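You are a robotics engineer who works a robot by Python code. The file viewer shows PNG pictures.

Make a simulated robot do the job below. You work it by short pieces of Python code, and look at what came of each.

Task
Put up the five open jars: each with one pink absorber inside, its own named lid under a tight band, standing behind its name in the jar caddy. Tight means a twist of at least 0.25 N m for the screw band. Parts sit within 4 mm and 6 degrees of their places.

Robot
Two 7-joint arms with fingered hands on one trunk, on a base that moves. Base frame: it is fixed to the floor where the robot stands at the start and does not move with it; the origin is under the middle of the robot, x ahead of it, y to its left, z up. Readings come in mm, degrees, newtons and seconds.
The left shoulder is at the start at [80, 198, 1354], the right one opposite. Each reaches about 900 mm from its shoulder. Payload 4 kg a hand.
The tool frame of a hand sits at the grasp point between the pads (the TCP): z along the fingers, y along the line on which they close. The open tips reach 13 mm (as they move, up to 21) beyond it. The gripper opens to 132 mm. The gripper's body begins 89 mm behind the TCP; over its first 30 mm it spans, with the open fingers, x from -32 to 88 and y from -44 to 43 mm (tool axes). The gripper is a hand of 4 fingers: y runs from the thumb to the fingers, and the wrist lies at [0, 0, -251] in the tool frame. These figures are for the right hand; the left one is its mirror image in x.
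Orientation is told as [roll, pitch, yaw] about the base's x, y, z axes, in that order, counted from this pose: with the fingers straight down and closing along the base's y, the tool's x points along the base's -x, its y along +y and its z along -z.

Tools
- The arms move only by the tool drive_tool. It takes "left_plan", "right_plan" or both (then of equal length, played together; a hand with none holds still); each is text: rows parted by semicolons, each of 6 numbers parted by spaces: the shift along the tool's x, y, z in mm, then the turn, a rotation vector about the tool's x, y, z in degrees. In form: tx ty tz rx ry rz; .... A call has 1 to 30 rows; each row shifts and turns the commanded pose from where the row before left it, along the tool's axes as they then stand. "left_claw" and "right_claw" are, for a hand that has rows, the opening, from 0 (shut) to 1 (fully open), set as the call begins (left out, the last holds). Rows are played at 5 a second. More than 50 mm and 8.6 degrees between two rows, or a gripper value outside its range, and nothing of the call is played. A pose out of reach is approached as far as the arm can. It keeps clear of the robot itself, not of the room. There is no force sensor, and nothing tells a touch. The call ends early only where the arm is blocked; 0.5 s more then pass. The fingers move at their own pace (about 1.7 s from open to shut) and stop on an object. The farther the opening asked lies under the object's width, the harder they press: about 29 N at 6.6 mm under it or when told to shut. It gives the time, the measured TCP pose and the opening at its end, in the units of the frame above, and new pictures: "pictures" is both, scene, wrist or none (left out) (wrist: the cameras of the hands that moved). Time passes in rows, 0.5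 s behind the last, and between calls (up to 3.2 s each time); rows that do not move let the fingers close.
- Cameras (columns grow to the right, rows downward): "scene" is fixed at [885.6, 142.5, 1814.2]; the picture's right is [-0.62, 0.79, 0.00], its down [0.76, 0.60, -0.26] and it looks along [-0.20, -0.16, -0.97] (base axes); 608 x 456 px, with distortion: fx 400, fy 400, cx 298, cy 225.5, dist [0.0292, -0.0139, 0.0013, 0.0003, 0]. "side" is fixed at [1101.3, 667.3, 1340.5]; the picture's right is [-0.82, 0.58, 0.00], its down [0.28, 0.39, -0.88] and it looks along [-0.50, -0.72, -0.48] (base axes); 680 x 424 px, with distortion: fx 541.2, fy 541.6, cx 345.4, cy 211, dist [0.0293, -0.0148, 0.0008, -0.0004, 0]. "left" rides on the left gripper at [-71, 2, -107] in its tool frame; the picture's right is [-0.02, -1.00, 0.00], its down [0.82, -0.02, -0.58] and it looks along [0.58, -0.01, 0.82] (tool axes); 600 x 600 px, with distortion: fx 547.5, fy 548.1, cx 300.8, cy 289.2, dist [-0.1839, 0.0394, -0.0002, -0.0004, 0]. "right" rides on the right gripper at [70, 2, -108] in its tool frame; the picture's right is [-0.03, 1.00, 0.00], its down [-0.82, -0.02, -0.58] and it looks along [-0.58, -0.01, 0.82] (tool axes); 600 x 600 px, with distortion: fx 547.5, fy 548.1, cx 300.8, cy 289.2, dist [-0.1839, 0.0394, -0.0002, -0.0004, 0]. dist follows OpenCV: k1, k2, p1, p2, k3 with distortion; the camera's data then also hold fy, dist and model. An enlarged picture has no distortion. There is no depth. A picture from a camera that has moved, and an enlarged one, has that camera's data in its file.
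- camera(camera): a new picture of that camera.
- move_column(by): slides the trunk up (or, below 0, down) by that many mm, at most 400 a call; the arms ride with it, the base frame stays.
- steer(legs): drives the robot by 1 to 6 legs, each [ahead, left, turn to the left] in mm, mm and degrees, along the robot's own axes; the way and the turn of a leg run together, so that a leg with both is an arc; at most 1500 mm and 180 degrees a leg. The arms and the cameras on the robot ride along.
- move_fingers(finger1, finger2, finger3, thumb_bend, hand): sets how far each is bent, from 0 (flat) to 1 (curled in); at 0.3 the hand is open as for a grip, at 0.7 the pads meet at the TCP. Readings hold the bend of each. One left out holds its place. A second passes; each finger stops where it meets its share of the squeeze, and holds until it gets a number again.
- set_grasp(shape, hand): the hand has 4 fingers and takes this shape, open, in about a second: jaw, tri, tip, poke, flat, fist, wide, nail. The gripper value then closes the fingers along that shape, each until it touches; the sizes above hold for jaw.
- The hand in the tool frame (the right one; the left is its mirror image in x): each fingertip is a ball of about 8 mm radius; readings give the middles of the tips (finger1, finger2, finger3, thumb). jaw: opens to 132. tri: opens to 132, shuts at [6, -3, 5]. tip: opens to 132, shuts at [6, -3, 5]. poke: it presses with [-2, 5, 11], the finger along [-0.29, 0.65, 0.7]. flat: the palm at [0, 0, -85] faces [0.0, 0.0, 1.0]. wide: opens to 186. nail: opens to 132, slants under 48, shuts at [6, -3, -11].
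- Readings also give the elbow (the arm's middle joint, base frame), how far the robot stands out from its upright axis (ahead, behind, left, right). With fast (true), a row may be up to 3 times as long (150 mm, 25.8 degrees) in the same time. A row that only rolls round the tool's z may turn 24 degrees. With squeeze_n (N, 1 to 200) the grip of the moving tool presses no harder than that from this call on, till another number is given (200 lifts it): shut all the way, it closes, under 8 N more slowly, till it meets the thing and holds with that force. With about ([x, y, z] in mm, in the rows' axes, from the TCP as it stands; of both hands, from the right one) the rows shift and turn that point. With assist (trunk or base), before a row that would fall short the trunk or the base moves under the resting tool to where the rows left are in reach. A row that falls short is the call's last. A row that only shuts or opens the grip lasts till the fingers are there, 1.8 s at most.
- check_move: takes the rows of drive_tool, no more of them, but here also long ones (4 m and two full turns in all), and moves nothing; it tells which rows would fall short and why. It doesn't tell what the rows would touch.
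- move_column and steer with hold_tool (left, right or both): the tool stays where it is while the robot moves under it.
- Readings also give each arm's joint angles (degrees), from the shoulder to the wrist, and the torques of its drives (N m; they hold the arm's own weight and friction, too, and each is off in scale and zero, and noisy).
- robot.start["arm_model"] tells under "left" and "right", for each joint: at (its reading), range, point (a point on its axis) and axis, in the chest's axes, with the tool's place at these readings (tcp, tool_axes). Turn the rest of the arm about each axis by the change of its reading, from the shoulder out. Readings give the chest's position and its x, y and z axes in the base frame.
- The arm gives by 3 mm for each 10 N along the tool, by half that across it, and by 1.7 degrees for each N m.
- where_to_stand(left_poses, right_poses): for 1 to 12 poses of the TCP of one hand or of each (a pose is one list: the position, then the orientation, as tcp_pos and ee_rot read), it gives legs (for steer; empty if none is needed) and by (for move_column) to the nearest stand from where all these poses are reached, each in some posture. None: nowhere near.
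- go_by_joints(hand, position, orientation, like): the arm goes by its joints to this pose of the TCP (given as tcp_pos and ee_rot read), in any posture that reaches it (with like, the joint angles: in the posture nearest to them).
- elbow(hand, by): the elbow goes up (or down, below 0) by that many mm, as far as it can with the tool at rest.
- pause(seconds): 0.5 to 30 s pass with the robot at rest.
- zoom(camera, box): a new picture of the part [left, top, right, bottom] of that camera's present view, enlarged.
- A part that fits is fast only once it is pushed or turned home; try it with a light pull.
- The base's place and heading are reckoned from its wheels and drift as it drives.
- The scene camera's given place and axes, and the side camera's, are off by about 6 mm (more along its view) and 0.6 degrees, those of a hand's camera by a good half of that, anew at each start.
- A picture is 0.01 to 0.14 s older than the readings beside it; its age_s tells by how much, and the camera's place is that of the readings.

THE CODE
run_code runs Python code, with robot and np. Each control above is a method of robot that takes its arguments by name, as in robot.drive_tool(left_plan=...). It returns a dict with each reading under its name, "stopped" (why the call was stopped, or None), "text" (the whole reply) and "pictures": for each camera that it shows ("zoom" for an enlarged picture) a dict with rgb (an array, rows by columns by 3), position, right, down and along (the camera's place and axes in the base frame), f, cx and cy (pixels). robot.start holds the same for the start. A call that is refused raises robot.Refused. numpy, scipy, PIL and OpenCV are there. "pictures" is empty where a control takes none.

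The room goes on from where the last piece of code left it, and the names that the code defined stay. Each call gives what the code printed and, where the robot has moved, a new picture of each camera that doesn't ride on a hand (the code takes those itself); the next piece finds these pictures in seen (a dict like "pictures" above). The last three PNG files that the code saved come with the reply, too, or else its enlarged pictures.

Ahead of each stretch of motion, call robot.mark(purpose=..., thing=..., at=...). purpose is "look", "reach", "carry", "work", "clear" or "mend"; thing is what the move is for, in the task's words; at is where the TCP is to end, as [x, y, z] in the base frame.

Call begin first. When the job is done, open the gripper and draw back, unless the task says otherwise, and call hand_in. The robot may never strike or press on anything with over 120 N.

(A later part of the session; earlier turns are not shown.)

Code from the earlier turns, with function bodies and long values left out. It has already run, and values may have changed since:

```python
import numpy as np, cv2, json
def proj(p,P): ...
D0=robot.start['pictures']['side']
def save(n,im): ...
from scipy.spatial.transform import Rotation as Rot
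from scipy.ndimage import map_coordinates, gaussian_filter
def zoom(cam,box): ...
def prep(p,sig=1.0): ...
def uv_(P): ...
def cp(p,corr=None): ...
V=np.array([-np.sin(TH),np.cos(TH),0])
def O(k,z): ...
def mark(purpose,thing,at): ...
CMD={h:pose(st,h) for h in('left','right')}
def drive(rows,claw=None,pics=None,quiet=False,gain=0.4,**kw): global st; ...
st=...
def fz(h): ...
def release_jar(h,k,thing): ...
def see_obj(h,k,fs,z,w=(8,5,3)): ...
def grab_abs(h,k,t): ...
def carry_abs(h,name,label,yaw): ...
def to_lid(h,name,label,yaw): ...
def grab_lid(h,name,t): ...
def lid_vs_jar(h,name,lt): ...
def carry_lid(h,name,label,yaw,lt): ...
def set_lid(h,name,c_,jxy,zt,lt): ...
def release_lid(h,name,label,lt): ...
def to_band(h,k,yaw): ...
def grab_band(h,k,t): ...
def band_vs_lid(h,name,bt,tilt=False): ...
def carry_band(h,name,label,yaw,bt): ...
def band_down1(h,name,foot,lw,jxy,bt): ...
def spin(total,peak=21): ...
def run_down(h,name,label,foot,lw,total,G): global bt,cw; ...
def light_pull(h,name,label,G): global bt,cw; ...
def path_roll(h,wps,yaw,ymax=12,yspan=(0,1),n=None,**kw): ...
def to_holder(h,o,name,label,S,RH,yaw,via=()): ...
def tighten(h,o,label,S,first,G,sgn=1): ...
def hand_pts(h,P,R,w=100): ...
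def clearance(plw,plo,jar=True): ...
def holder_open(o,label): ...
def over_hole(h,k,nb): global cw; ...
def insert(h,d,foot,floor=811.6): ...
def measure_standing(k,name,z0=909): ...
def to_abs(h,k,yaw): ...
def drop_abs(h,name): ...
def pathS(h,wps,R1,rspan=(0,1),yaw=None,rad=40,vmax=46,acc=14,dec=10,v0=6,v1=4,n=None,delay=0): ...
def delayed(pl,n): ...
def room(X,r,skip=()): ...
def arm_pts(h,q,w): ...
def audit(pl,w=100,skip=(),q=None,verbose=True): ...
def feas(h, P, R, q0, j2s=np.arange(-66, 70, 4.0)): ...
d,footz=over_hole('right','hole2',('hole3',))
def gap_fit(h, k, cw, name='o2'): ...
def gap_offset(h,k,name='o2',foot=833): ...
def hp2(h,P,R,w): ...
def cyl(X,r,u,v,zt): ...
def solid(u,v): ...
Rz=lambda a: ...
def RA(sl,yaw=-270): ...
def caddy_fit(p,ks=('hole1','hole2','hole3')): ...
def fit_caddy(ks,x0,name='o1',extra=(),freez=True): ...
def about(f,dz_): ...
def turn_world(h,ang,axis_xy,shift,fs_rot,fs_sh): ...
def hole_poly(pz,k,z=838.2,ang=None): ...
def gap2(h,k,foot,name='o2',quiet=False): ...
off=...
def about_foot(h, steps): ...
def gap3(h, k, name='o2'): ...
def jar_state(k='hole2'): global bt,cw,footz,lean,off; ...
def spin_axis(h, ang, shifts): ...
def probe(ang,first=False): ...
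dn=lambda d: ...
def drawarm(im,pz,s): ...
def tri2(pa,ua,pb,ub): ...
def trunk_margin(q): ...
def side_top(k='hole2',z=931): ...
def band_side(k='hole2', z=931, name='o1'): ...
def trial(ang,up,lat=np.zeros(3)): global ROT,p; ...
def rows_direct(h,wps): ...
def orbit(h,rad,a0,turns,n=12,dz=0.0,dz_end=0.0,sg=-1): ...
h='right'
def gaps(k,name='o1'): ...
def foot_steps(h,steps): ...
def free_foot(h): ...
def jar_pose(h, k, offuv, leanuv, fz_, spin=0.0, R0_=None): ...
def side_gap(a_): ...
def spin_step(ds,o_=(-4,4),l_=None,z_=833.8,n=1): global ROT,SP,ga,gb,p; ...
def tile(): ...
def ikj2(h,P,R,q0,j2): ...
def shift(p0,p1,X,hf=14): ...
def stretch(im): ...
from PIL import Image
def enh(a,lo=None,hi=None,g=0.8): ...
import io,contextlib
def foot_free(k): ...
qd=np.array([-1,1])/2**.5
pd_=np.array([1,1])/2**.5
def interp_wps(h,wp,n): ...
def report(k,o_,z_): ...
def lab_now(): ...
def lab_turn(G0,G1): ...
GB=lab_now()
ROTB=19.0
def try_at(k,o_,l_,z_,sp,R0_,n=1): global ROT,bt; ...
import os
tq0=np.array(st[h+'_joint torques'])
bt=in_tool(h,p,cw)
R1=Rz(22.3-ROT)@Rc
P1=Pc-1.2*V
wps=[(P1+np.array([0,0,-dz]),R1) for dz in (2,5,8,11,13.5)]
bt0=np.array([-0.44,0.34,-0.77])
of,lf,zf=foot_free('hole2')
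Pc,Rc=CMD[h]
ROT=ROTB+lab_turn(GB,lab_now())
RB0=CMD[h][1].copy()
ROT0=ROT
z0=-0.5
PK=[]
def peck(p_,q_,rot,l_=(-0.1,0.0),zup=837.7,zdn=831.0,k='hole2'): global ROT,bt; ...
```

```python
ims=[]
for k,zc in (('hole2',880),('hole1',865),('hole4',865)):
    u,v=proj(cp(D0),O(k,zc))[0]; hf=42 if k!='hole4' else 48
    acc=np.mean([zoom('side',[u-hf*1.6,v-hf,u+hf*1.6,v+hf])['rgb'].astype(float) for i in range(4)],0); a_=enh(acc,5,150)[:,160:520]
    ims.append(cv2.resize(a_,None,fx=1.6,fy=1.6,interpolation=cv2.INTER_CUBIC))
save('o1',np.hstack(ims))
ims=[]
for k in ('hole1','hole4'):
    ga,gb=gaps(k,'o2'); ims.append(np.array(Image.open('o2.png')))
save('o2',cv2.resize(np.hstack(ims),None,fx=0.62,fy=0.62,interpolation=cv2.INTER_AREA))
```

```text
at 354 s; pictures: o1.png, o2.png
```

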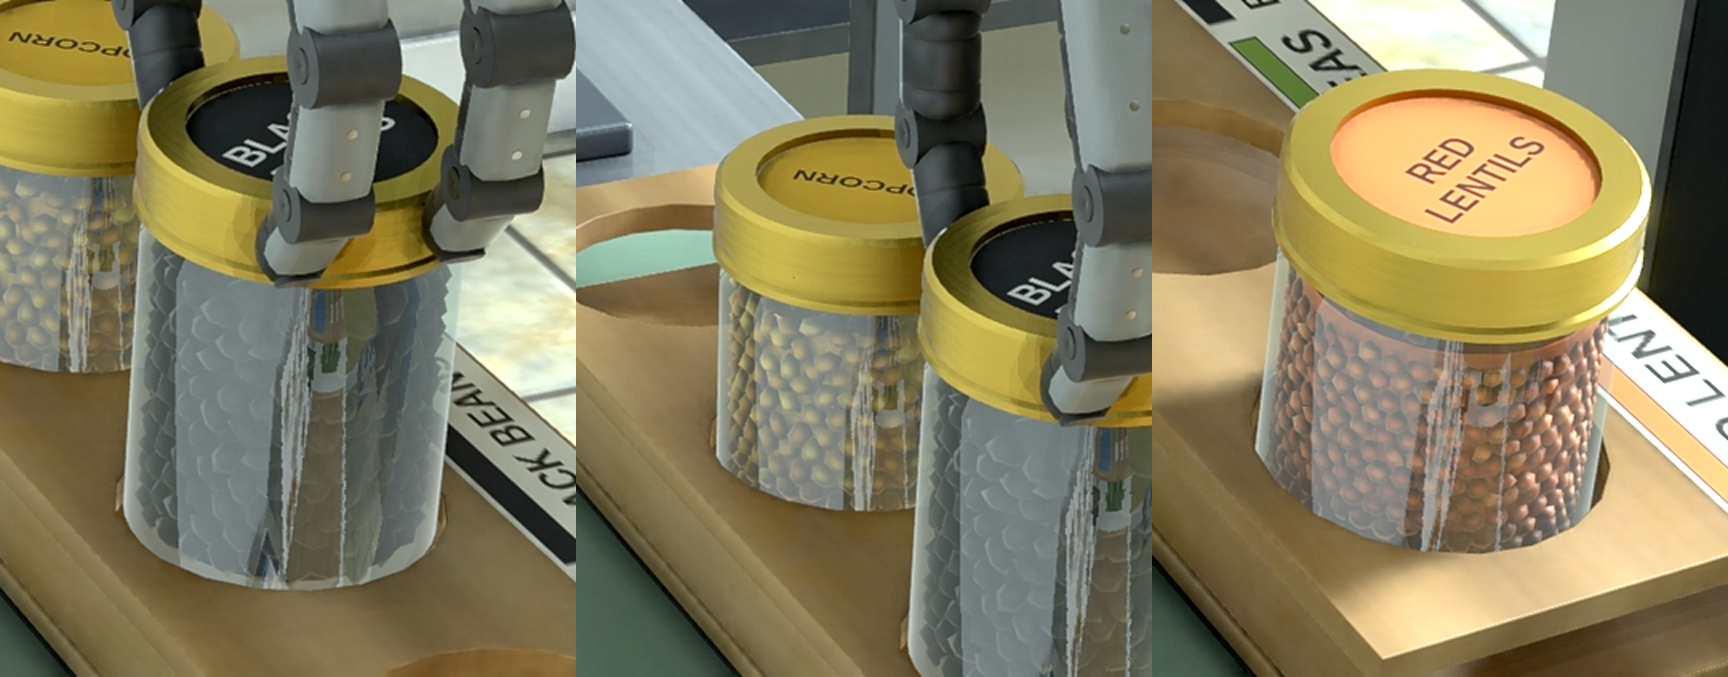

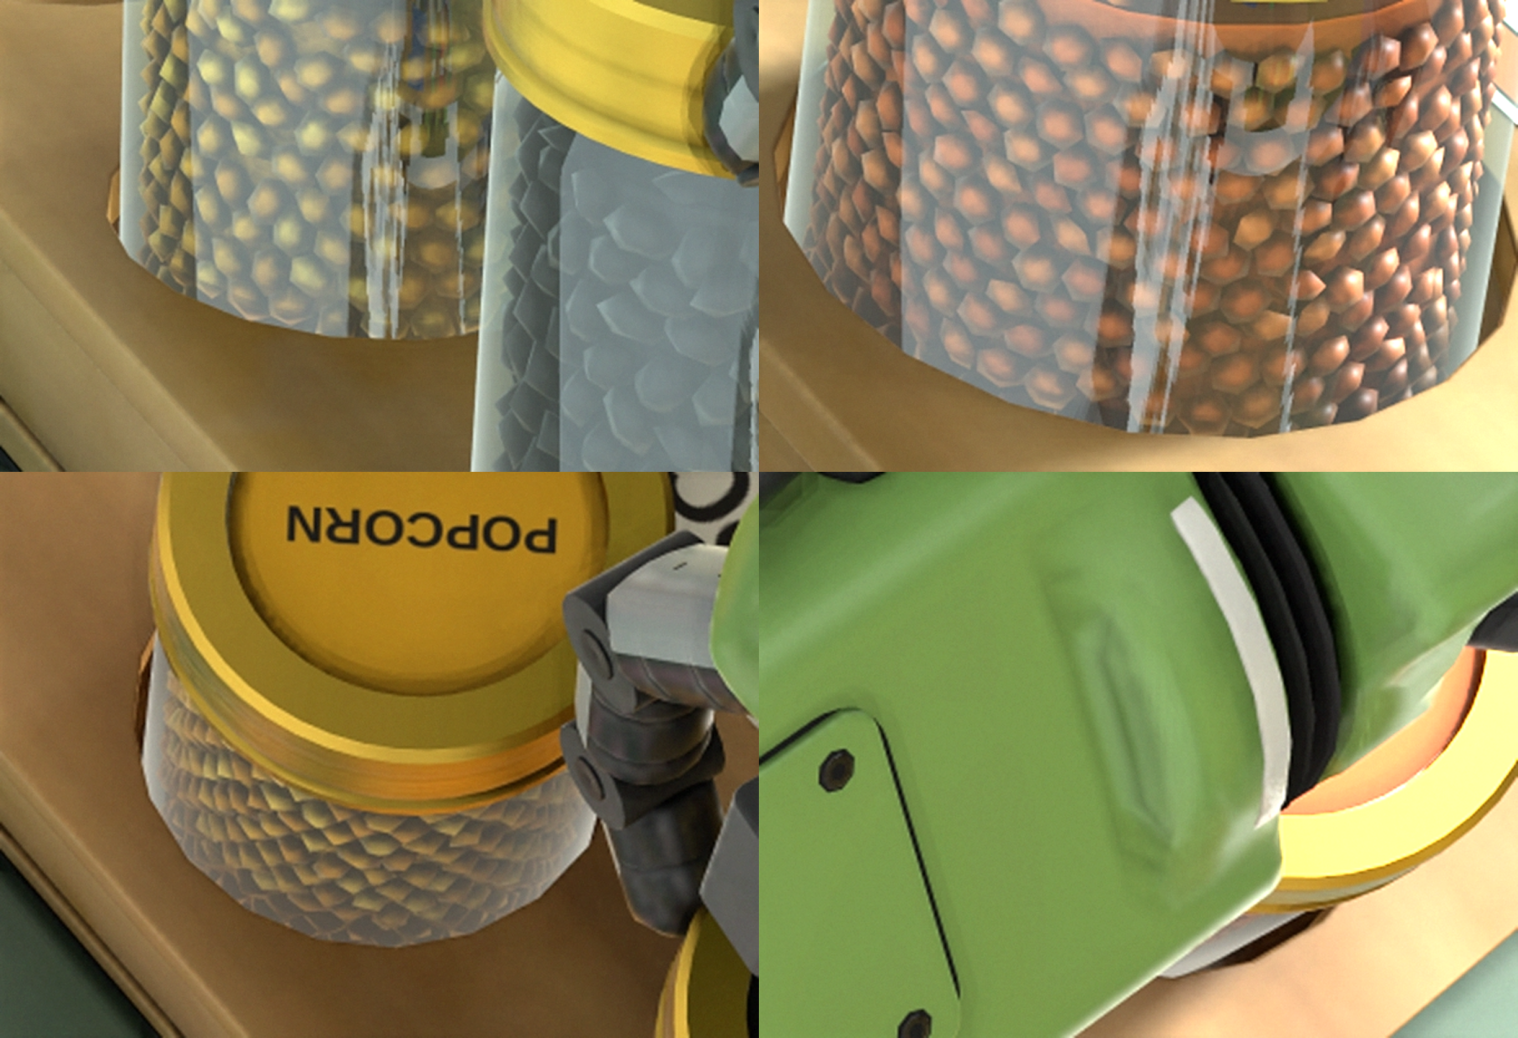

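```python
def peck(p_,q_,rot,l_=(-0.1,0.0),zup=837.3,zdn=831.0,k='hole2'):
    global bt,ROT
    o_=p_*pd_+q_*qd; b_=bt; bt=bt0
    up=jar_pose(h,k,o_,l_,zup,rot-ROT0,RB0); mid=jar_pose(h,k,o_,l_,0.5*(zup+zdn)-0.5,rot-ROT0,RB0); dn=jar_pose(h,k,o_,l_,zdn,rot-ROT0,RB0)
    zf=foot_free(k)[2]; bt=b_; wps=[]; Pc,Rc=CMD[h]
    if zf<zup-1: wps.append((Pc+np.array([0,0,zup-zf]),Rc))
    n=max(1,int(np.ceil(np.degrees(Rot.from_matrix(Rc.T@up[1]).magnitude())/8.3))); P0=wps[-1][0] if wps else Pc; rv=Rot.from_matrix(Rc.T@up[1]).as_rotvec()
    wps+=[(P0+(up[0]-P0)*(i+1)/n,Rc@Rot.from_rotvec(rv*(i+1)/n).as_matrix()) for i in range(n)]+[mid,dn]
    drive({h:rows_direct(h,wps)},pics='wrist',gain=0,quiet=True); assert not st['stopped']
    with contextlib.redirect_stdout(io.StringIO()): jar_state(k)
    ROT=ROTB+lab_turn(GB,lab_now()); o=uv_(off); load=tq0[2]-st[h+'_joint torques'][2]
    PK.append((round(ROT,1),round(o@pd_,2),round(o@qd,2),round(footz,1),round(load,1)))
    print('ROT %.1f p %.2f q %.2f foot %.1f give %.1f load %.1f j7 %.2f lean'%(ROT,o@pd_,o@qd,footz,fz(h)-z0,load,st[h+'_joint torques'][6]),np.degrees(uv_(lean)).round(1))
    return footz<831.4 and load<1.5
for rot in (26,30,34,38,42,46):
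    if peck(-0.2,0.2,rot): print('IN'); break
gaps('hole2','o1'); os.remove('o3.png')
```

```text
ROT 25.7 p -0.16 q 0.38 foot 834.8 give 3.2 load 5.4 j7 0.13 lean [-0.3  0. ]
ROT 30.0 p -0.44 q 0.41 foot 835.0 give 3.3 load 5.3 j7 0.22 lean [-0.2 -0. ]
ROT 34.2 p -1.10 q 0.39 foot 834.5 give 3.2 load 4.9 j7 0.26 lean [0.2 0.2]
ROT 38.3 p 0.17 q 0.29 foot 833.9 give 3.0 load 3.8 j7 0.14 lean [-0.4 -0.1]
ROT 42.3 p -0.27 q 0.52 foot 832.3 give 2.4 load 2.7 j7 0.23 lean [0. 0.]
ROT 46.0 p -1.19 q 0.35 foot 834.3 give 3.6 load 3.5 j7 0.02 lean [0.5 0.3]
at 362 s; pictures: scene, side, o2.png, o1.png
```

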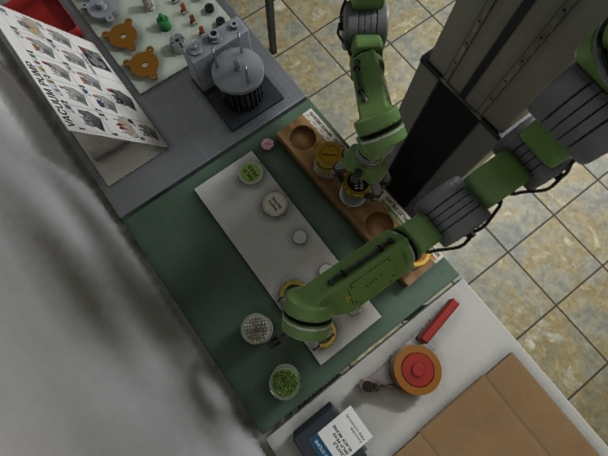

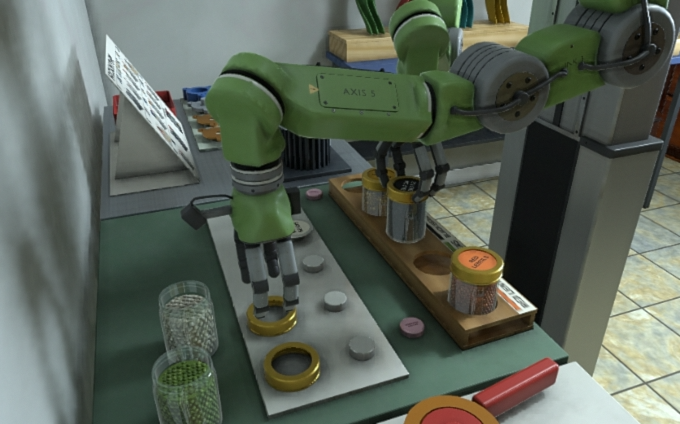

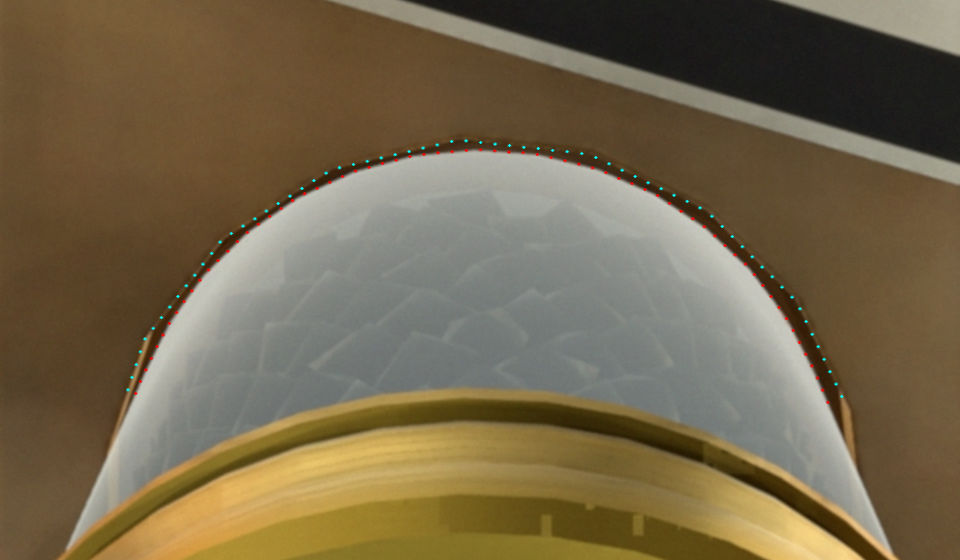

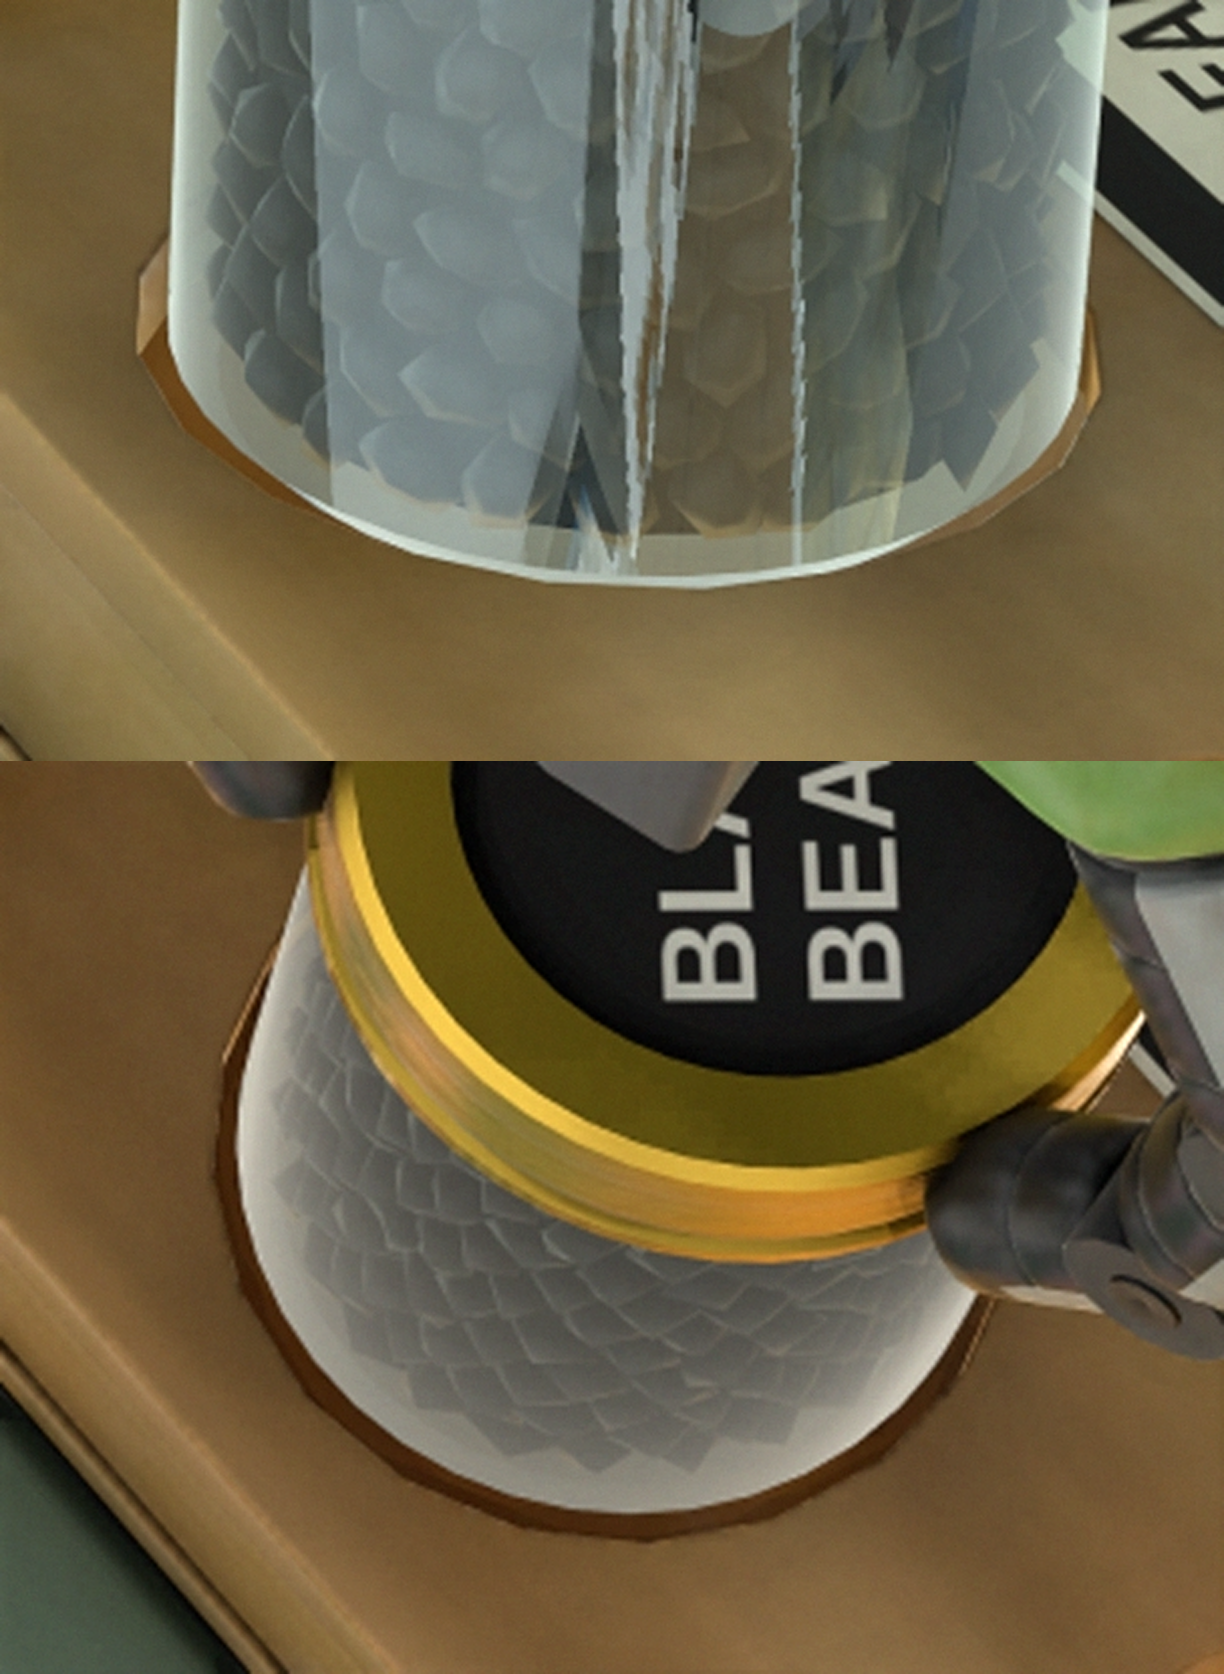

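```python
for rot in (60,62.3,64.7):
    if peck(-0.2,0.3,rot): print('IN'); break
for f_ in ('o2.png','o3.png'): os.remove(f_)
gaps('hole2','o1'); print(st[h+'_joint angles'])
```

```text
ROT 60.2 p -0.26 q 0.31 foot 834.4 give 3.5 load 4.1 j7 0.21 lean [-0.  0.]
ROT 62.2 p -0.64 q 0.39 foot 834.7 give 3.4 load 2.6 j7 0.23 lean [0.2 0.1]
ROT 64.6 p -0.31 q 0.48 foot 832.7 give 2.4 load 1.8 j7 0.19 lean [-0.4 -0.1]
[-53.6, -49.8, 65.2, 96.8, 121.2, 146.1, 48.3]
at 366 s; pictures: scene, side, o1.png
```

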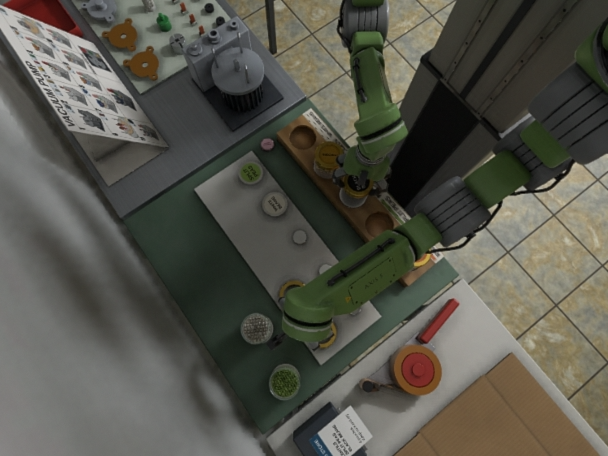

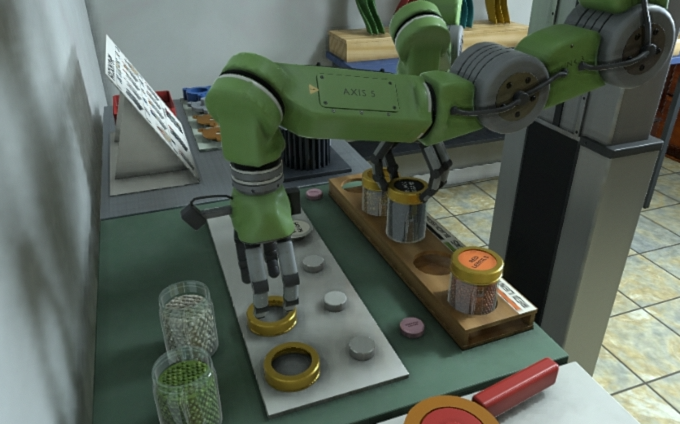

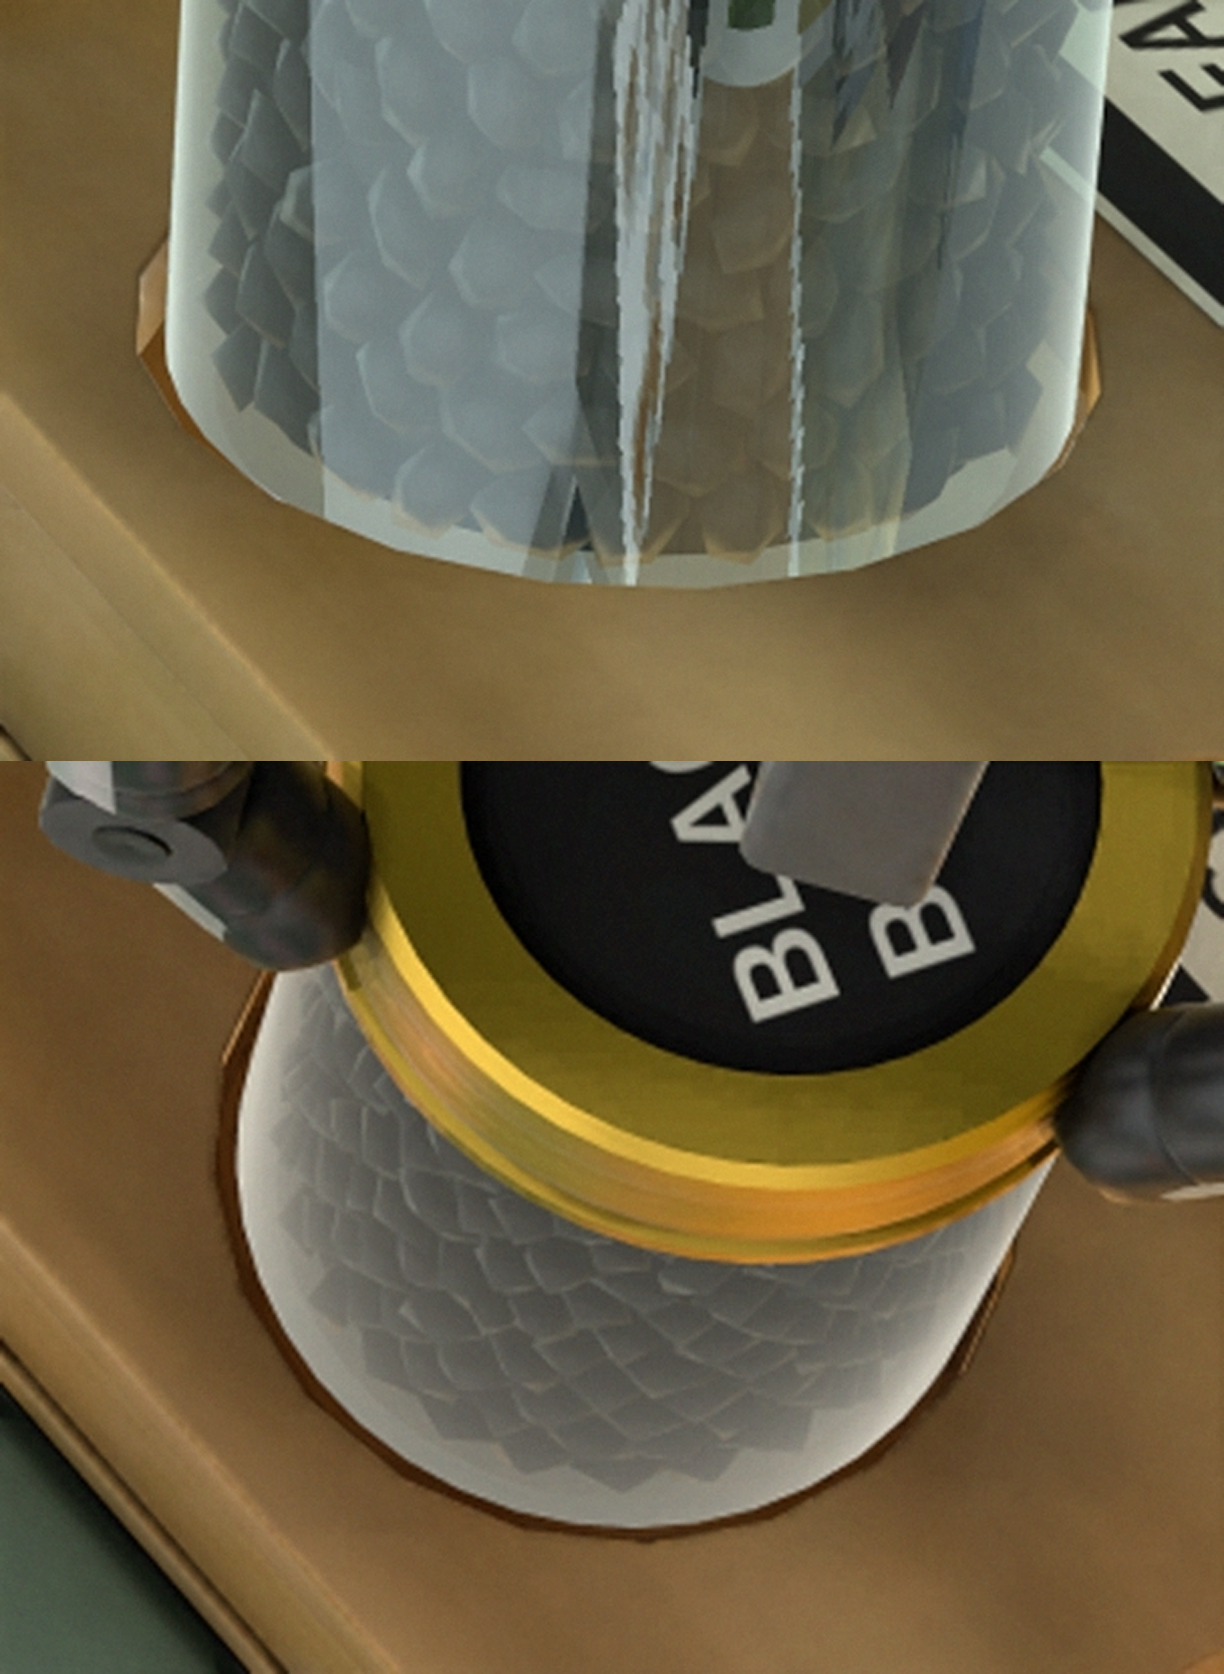

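```python
def push(p_,q_,rot,z_,l_=(-0.1,0.0),n=2,k='hole2',extra=None):
    global bt,ROT
    o_=p_*pd_+q_*qd; b_=bt; bt=bt0
    wp=jar_pose(h,k,o_,l_,z_,rot-ROT0,RB0); bt=b_
    drive({h:rows_direct(h,(extra or [])+([wp] if extra else interp_wps(h,wp,n)))},pics='wrist',gain=0,quiet=True); assert not st['stopped']
    with contextlib.redirect_stdout(io.StringIO()): jar_state(k)
    ROT=ROTB+lab_turn(GB,lab_now()); o=uv_(off); load=tq0[2]-st[h+'_joint torques'][2]
    PK.append((round(ROT,1),round(o@pd_,2),round(o@qd,2),round(footz,1),round(load,1)))
    print('cmd rot %.1f z %.1f | ROT %.1f p %.2f q %.2f foot %.1f give %.1f load %.1f j7 %.2f lean'%(rot,z_,ROT,o@pd_,o@qd,footz,fz(h)-z0,load,st[h+'_joint torques'][6]),np.degrees(uv_(lean)).round(1),'bt',bt.round(1))
push(-0.2,0.3,65.5,827.0)
for f_ in ('o2.png','o3.png'): os.remove(f_)
gaps('hole2','o1');
```

```text
cmd rot 65.5 z 827.0 | ROT 65.0 p -0.22 q 0.47 foot 832.1 give 6.0 load 4.8 j7 0.09 lean [-0.1 -0.1] bt [-0.5  0.3 -1.1]
at 367 s; pictures: scene, side, o1.png
```

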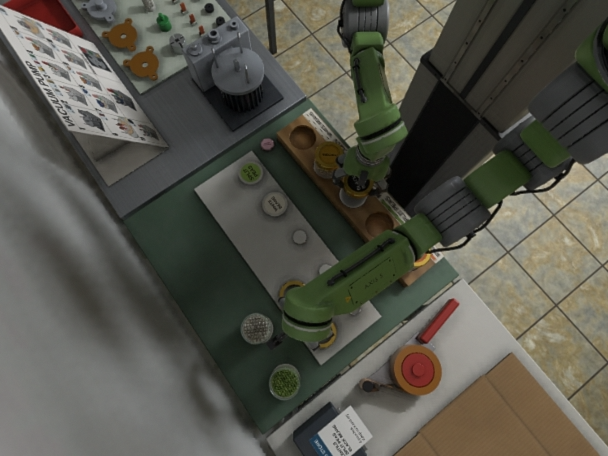

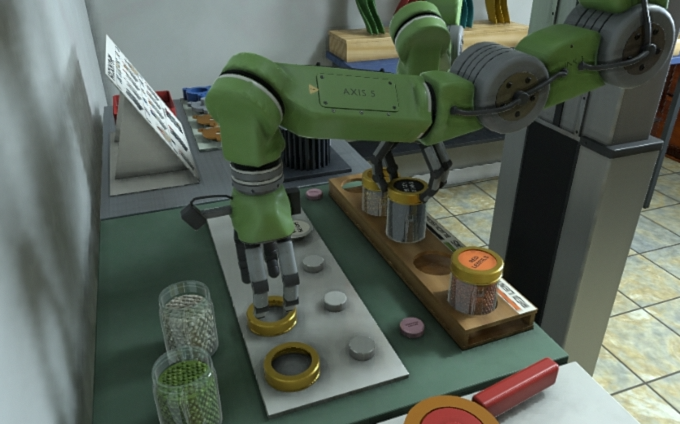

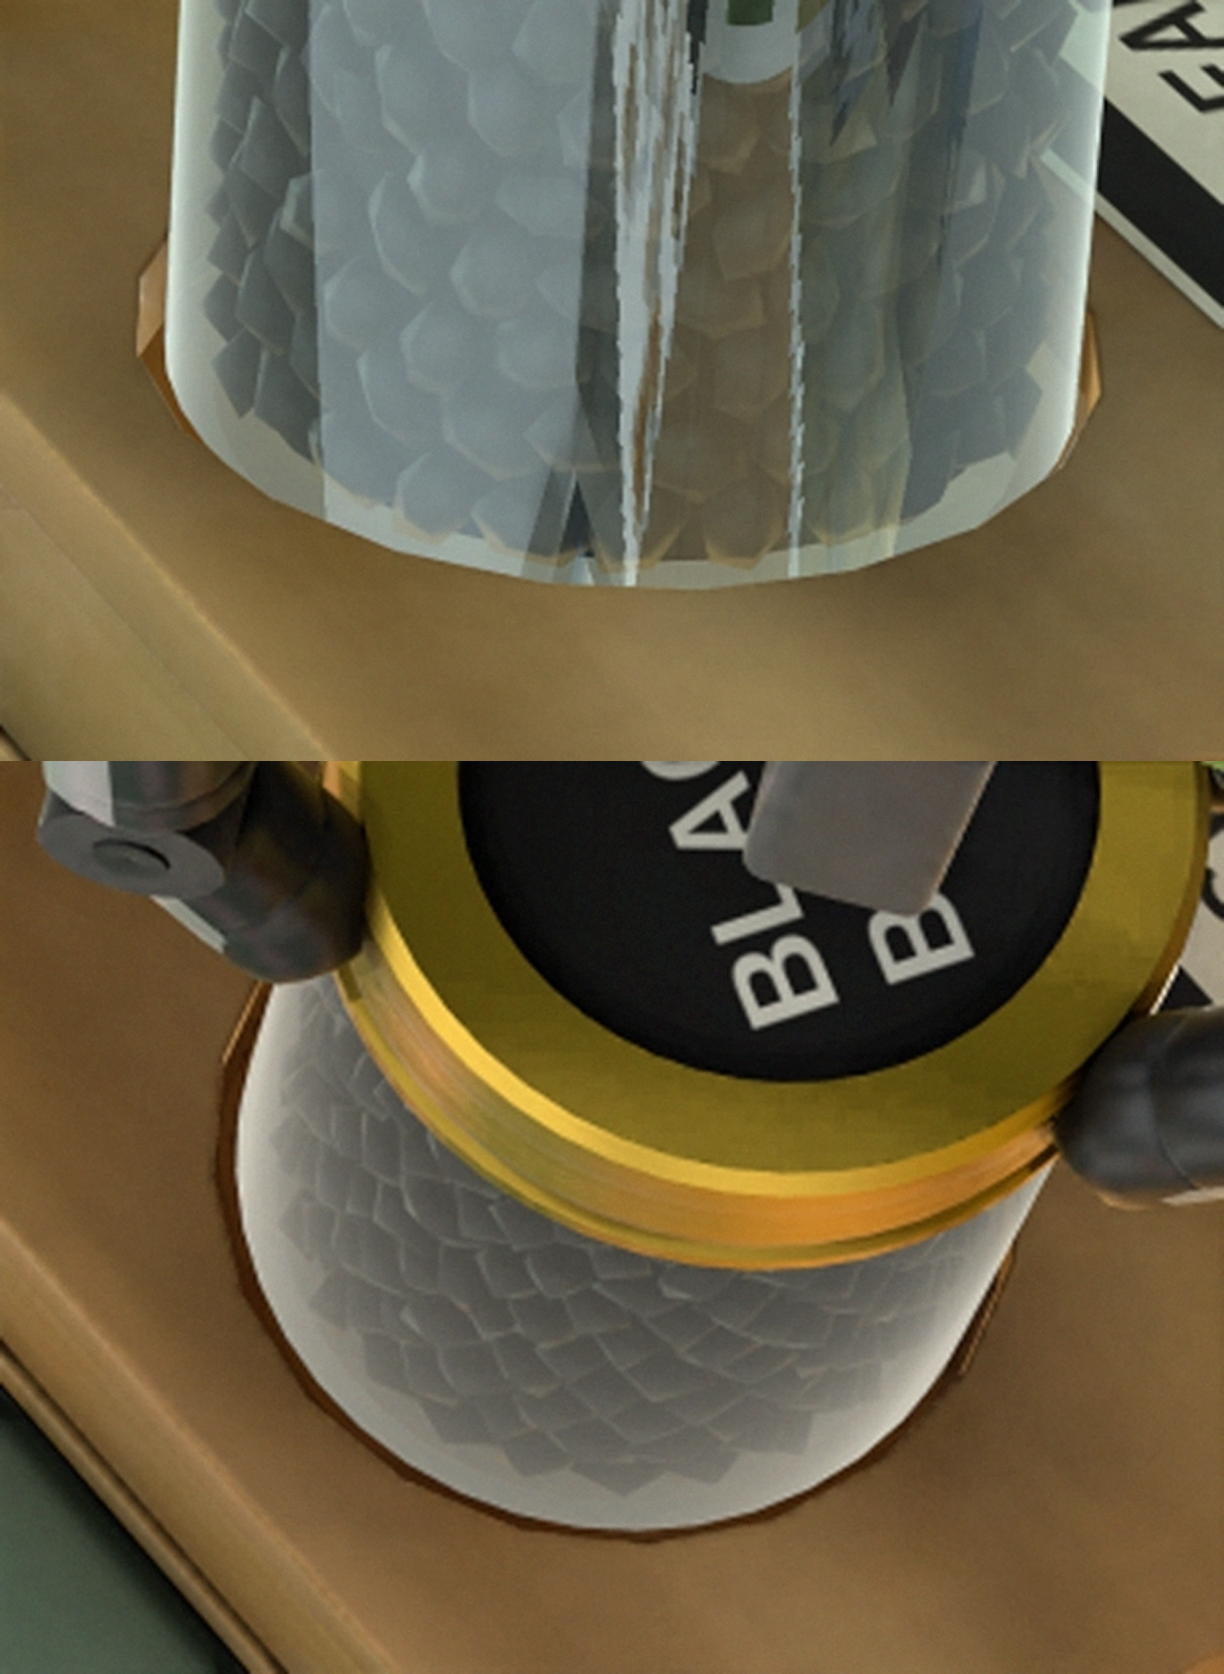

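```python
def side_shift(a0,a1):
    # vertical shift of the beans between two side zooms, mm
    g0=prep(a0).sum(2)[60:230,170:520].astype(np.float32); g1=prep(a1).sum(2)[60:230,170:520].astype(np.float32)
    g0=g0-gaussian_filter(g0,8); g1=g1-gaussian_filter(g1,8)
    T=g0[40:-40,15:130]; r=cv2.matchTemplate(g1[:,:145],T,cv2.TM_CCOEFF_NORMED); iy,ix=np.unravel_index(r.argmax(),r.shape)
    dy=iy+ (0.5*(r[iy-1,ix]-r[iy+1,ix])/(r[iy-1,ix]-2*r[iy,ix]+r[iy+1,ix]) if 0<iy<r.shape[0]-1 else 0)
    return round(float((dy-40)/6.2),2),round(float((ix-15)/7.28),2),round(float(r.max()),2)
gA,_=gaps('hole2','o1')
mark('work','press the black bean jar into its hole',O('hole2',908))
push(-0.2,0.4,65.2,819.5,n=3)
gB,_=gaps('hole2','o1'); print('sank',side_shift(gA,gB))
for f_ in ('o2.png','o3.png','o1.png'): os.remove(f_)
save('o1',np.hstack([np.clip(g_['rgb']*2.0,0,255).astype(np.uint8) for g_ in (gA,gB)]))
```

```text
cmd rot 65.2 z 819.5 | ROT 65.0 p -0.21 q 0.50 foot 832.2 give 12.3 load 12.1 j7 0.16 lean [-0.1  0.3] bt [-0.4  0.3 -1.7]
sank (0.6, 0.0, 0.96)
at 368 s; pictures: scene, side, o1.png
```

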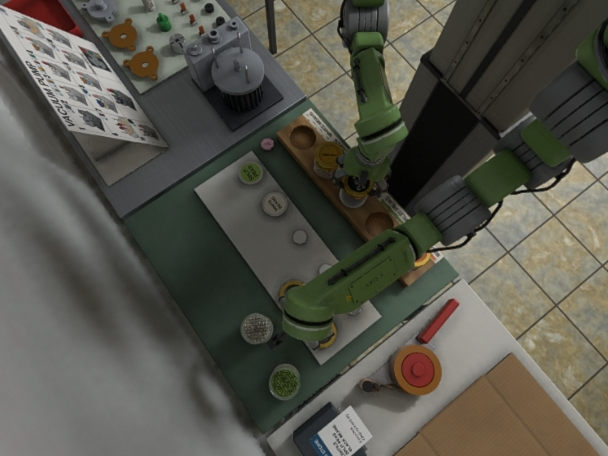

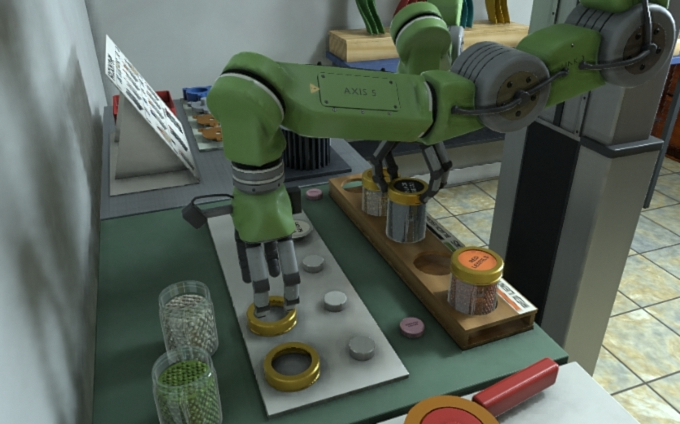

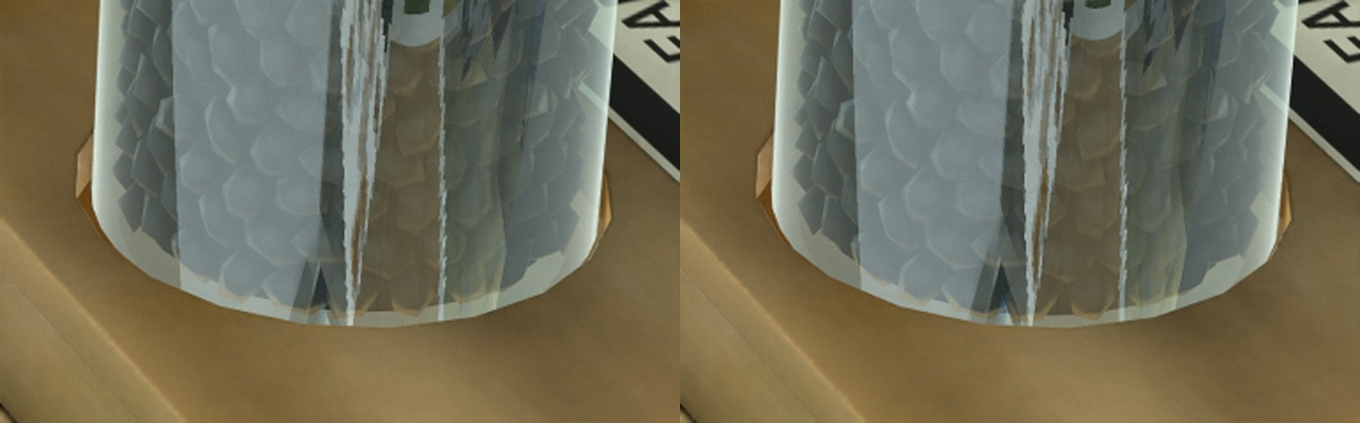

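```python
def rock(z_,amp,cyc=1,rot=65.2,p_=-0.2,q_=0.4,d=None,z1=None,k='hole2'):
    global bt
    d=qd if d is None else d; b_=bt; bt=bt0; o_=p_*pd_+q_*qd; seq=[0.6,1,1,0,-1,-1,-1]*1+[0,1,1,1,0,-1,-1,-1]*(cyc-1)+[-0.3]
    z1=z_ if z1 is None else z1
    ex=[jar_pose(h,k,o_,np.array([-0.1,0.0])+s_*amp*d,z_+(z1-z_)*(i+1)/len(seq),rot-ROT0,RB0) for i,s_ in enumerate(seq)]; bt=b_
    push(p_,q_,rot,z1,extra=ex,k=k)
rock(819.5,3.0,2)
gC,_=gaps('hole2','o1'); print('sank since 40 N',side_shift(gB,gC))
for f_ in ('o2.png','o3.png','o1.png'): os.remove(f_)
save('o1',np.hstack([np.clip(g_['rgb']*2.0,0,255).astype(np.uint8) for g_ in (gB,gC)]))
```

```text
cmd rot 65.2 z 819.5 | ROT 65.0 p 0.09 q -0.01 foot 831.3 give 10.7 load 10.9 j7 0.32 lean [-1.1  1.2] bt [-0.2  2.2 -2.3]
sank since 40 N (0.6, 0.14, 0.92)
at 372 s; pictures: scene, side, o1.png
```

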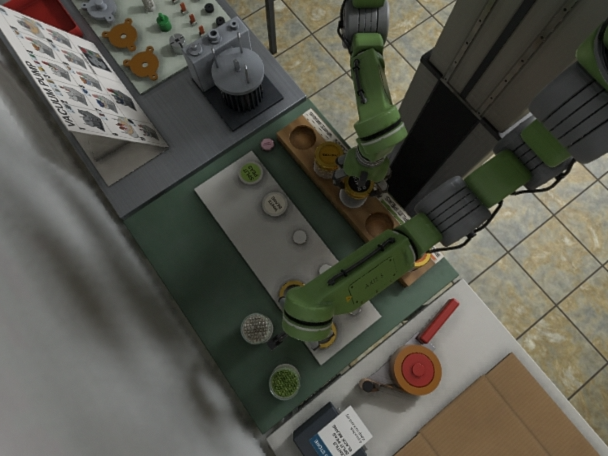

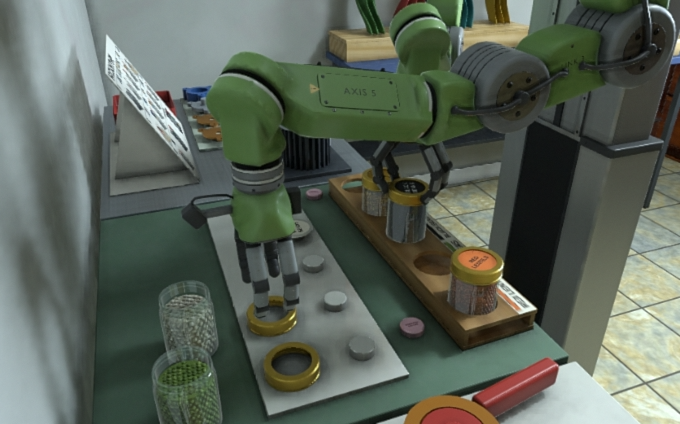

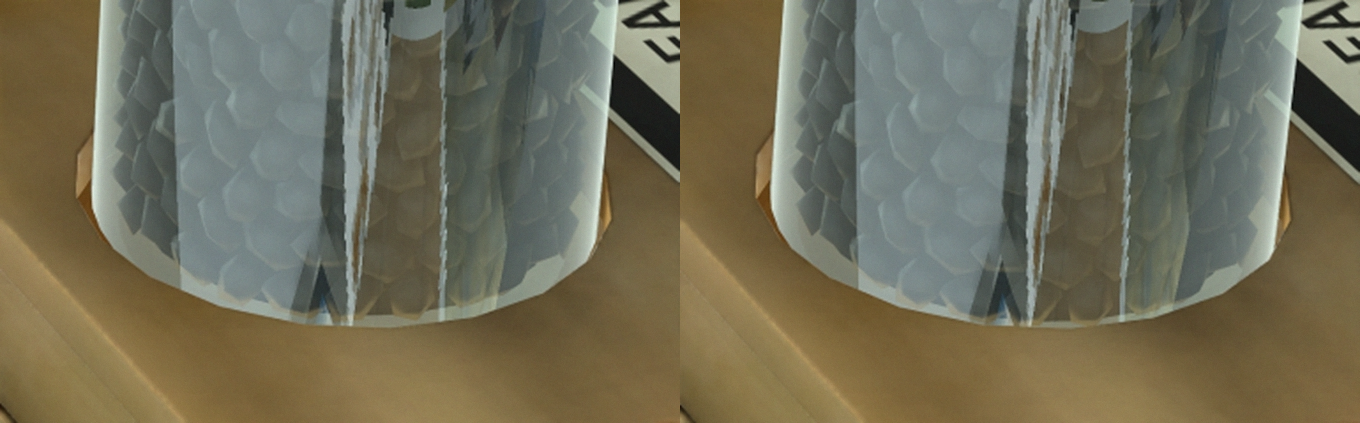

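```python
def side_shift2(a0,a1):
    out=[]
    for x0,x1 in ((110,250),(470,590)):
        g0=prep(a0).sum(2)[20:260,x0-15:x1+15].astype(np.float32); g1=prep(a1).sum(2)[20:260,x0-15:x1+15].astype(np.float32)
        # horizontal-edge detail only, so the fixed reflections do not count
        g0=np.gradient(gaussian_filter(g0,1.2),axis=0); g1=np.gradient(gaussian_filter(g1,1.2),axis=0)
        T=g0[20:150,15:-15]; r=cv2.matchTemplate(g1,T,cv2.TM_CCOEFF_NORMED); iy,ix=np.unravel_index(r.argmax(),r.shape)
        dy=iy+(0.5*(r[iy-1,ix]-r[iy+1,ix])/(r[iy-1,ix]-2*r[iy,ix]+r[iy+1,ix]) if 0<iy<r.shape[0]-1 else 0)
        out.append((round(float((dy-20)/6.2),2),round(float((ix-15)/7.28),2),round(float(r.max()),2)))
    return out
print(side_shift2(gB,gC))
rock(818.0,3.5,3,z1=816.5)
gD,_=gaps('hole2','o1'); print('sank',side_shift2(gC,gD),st[h+'_fingertips'])
for f_ in ('o2.png','o1.png'): os.remove(f_)
save('o1',np.hstack([np.clip(g_['rgb']*2.0,0,255).astype(np.uint8) for g_ in (gC,gD)]))
```

```text
[(0.28, 0.14, 0.86), (1.45, 0.27, 0.7)]
cmd rot 65.2 z 816.5 | ROT 65.0 p 0.06 q 0.05 foot 831.4 give 12.4 load 14.5 j7 0.31 lean [-1.1  1.2] bt [-0.1  2.2 -3.6]
sank [(0.16, -0.27, 0.96), (0.19, -0.27, 0.92)] [[18.2, 37.3, 4.3], [-18.0, 37.8, 5.1], [-17.6, -34.5, 3.7], [20.5, -35.1, 2.5]]
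at 377 s; pictures: scene, side, o3.png, o1.png
```

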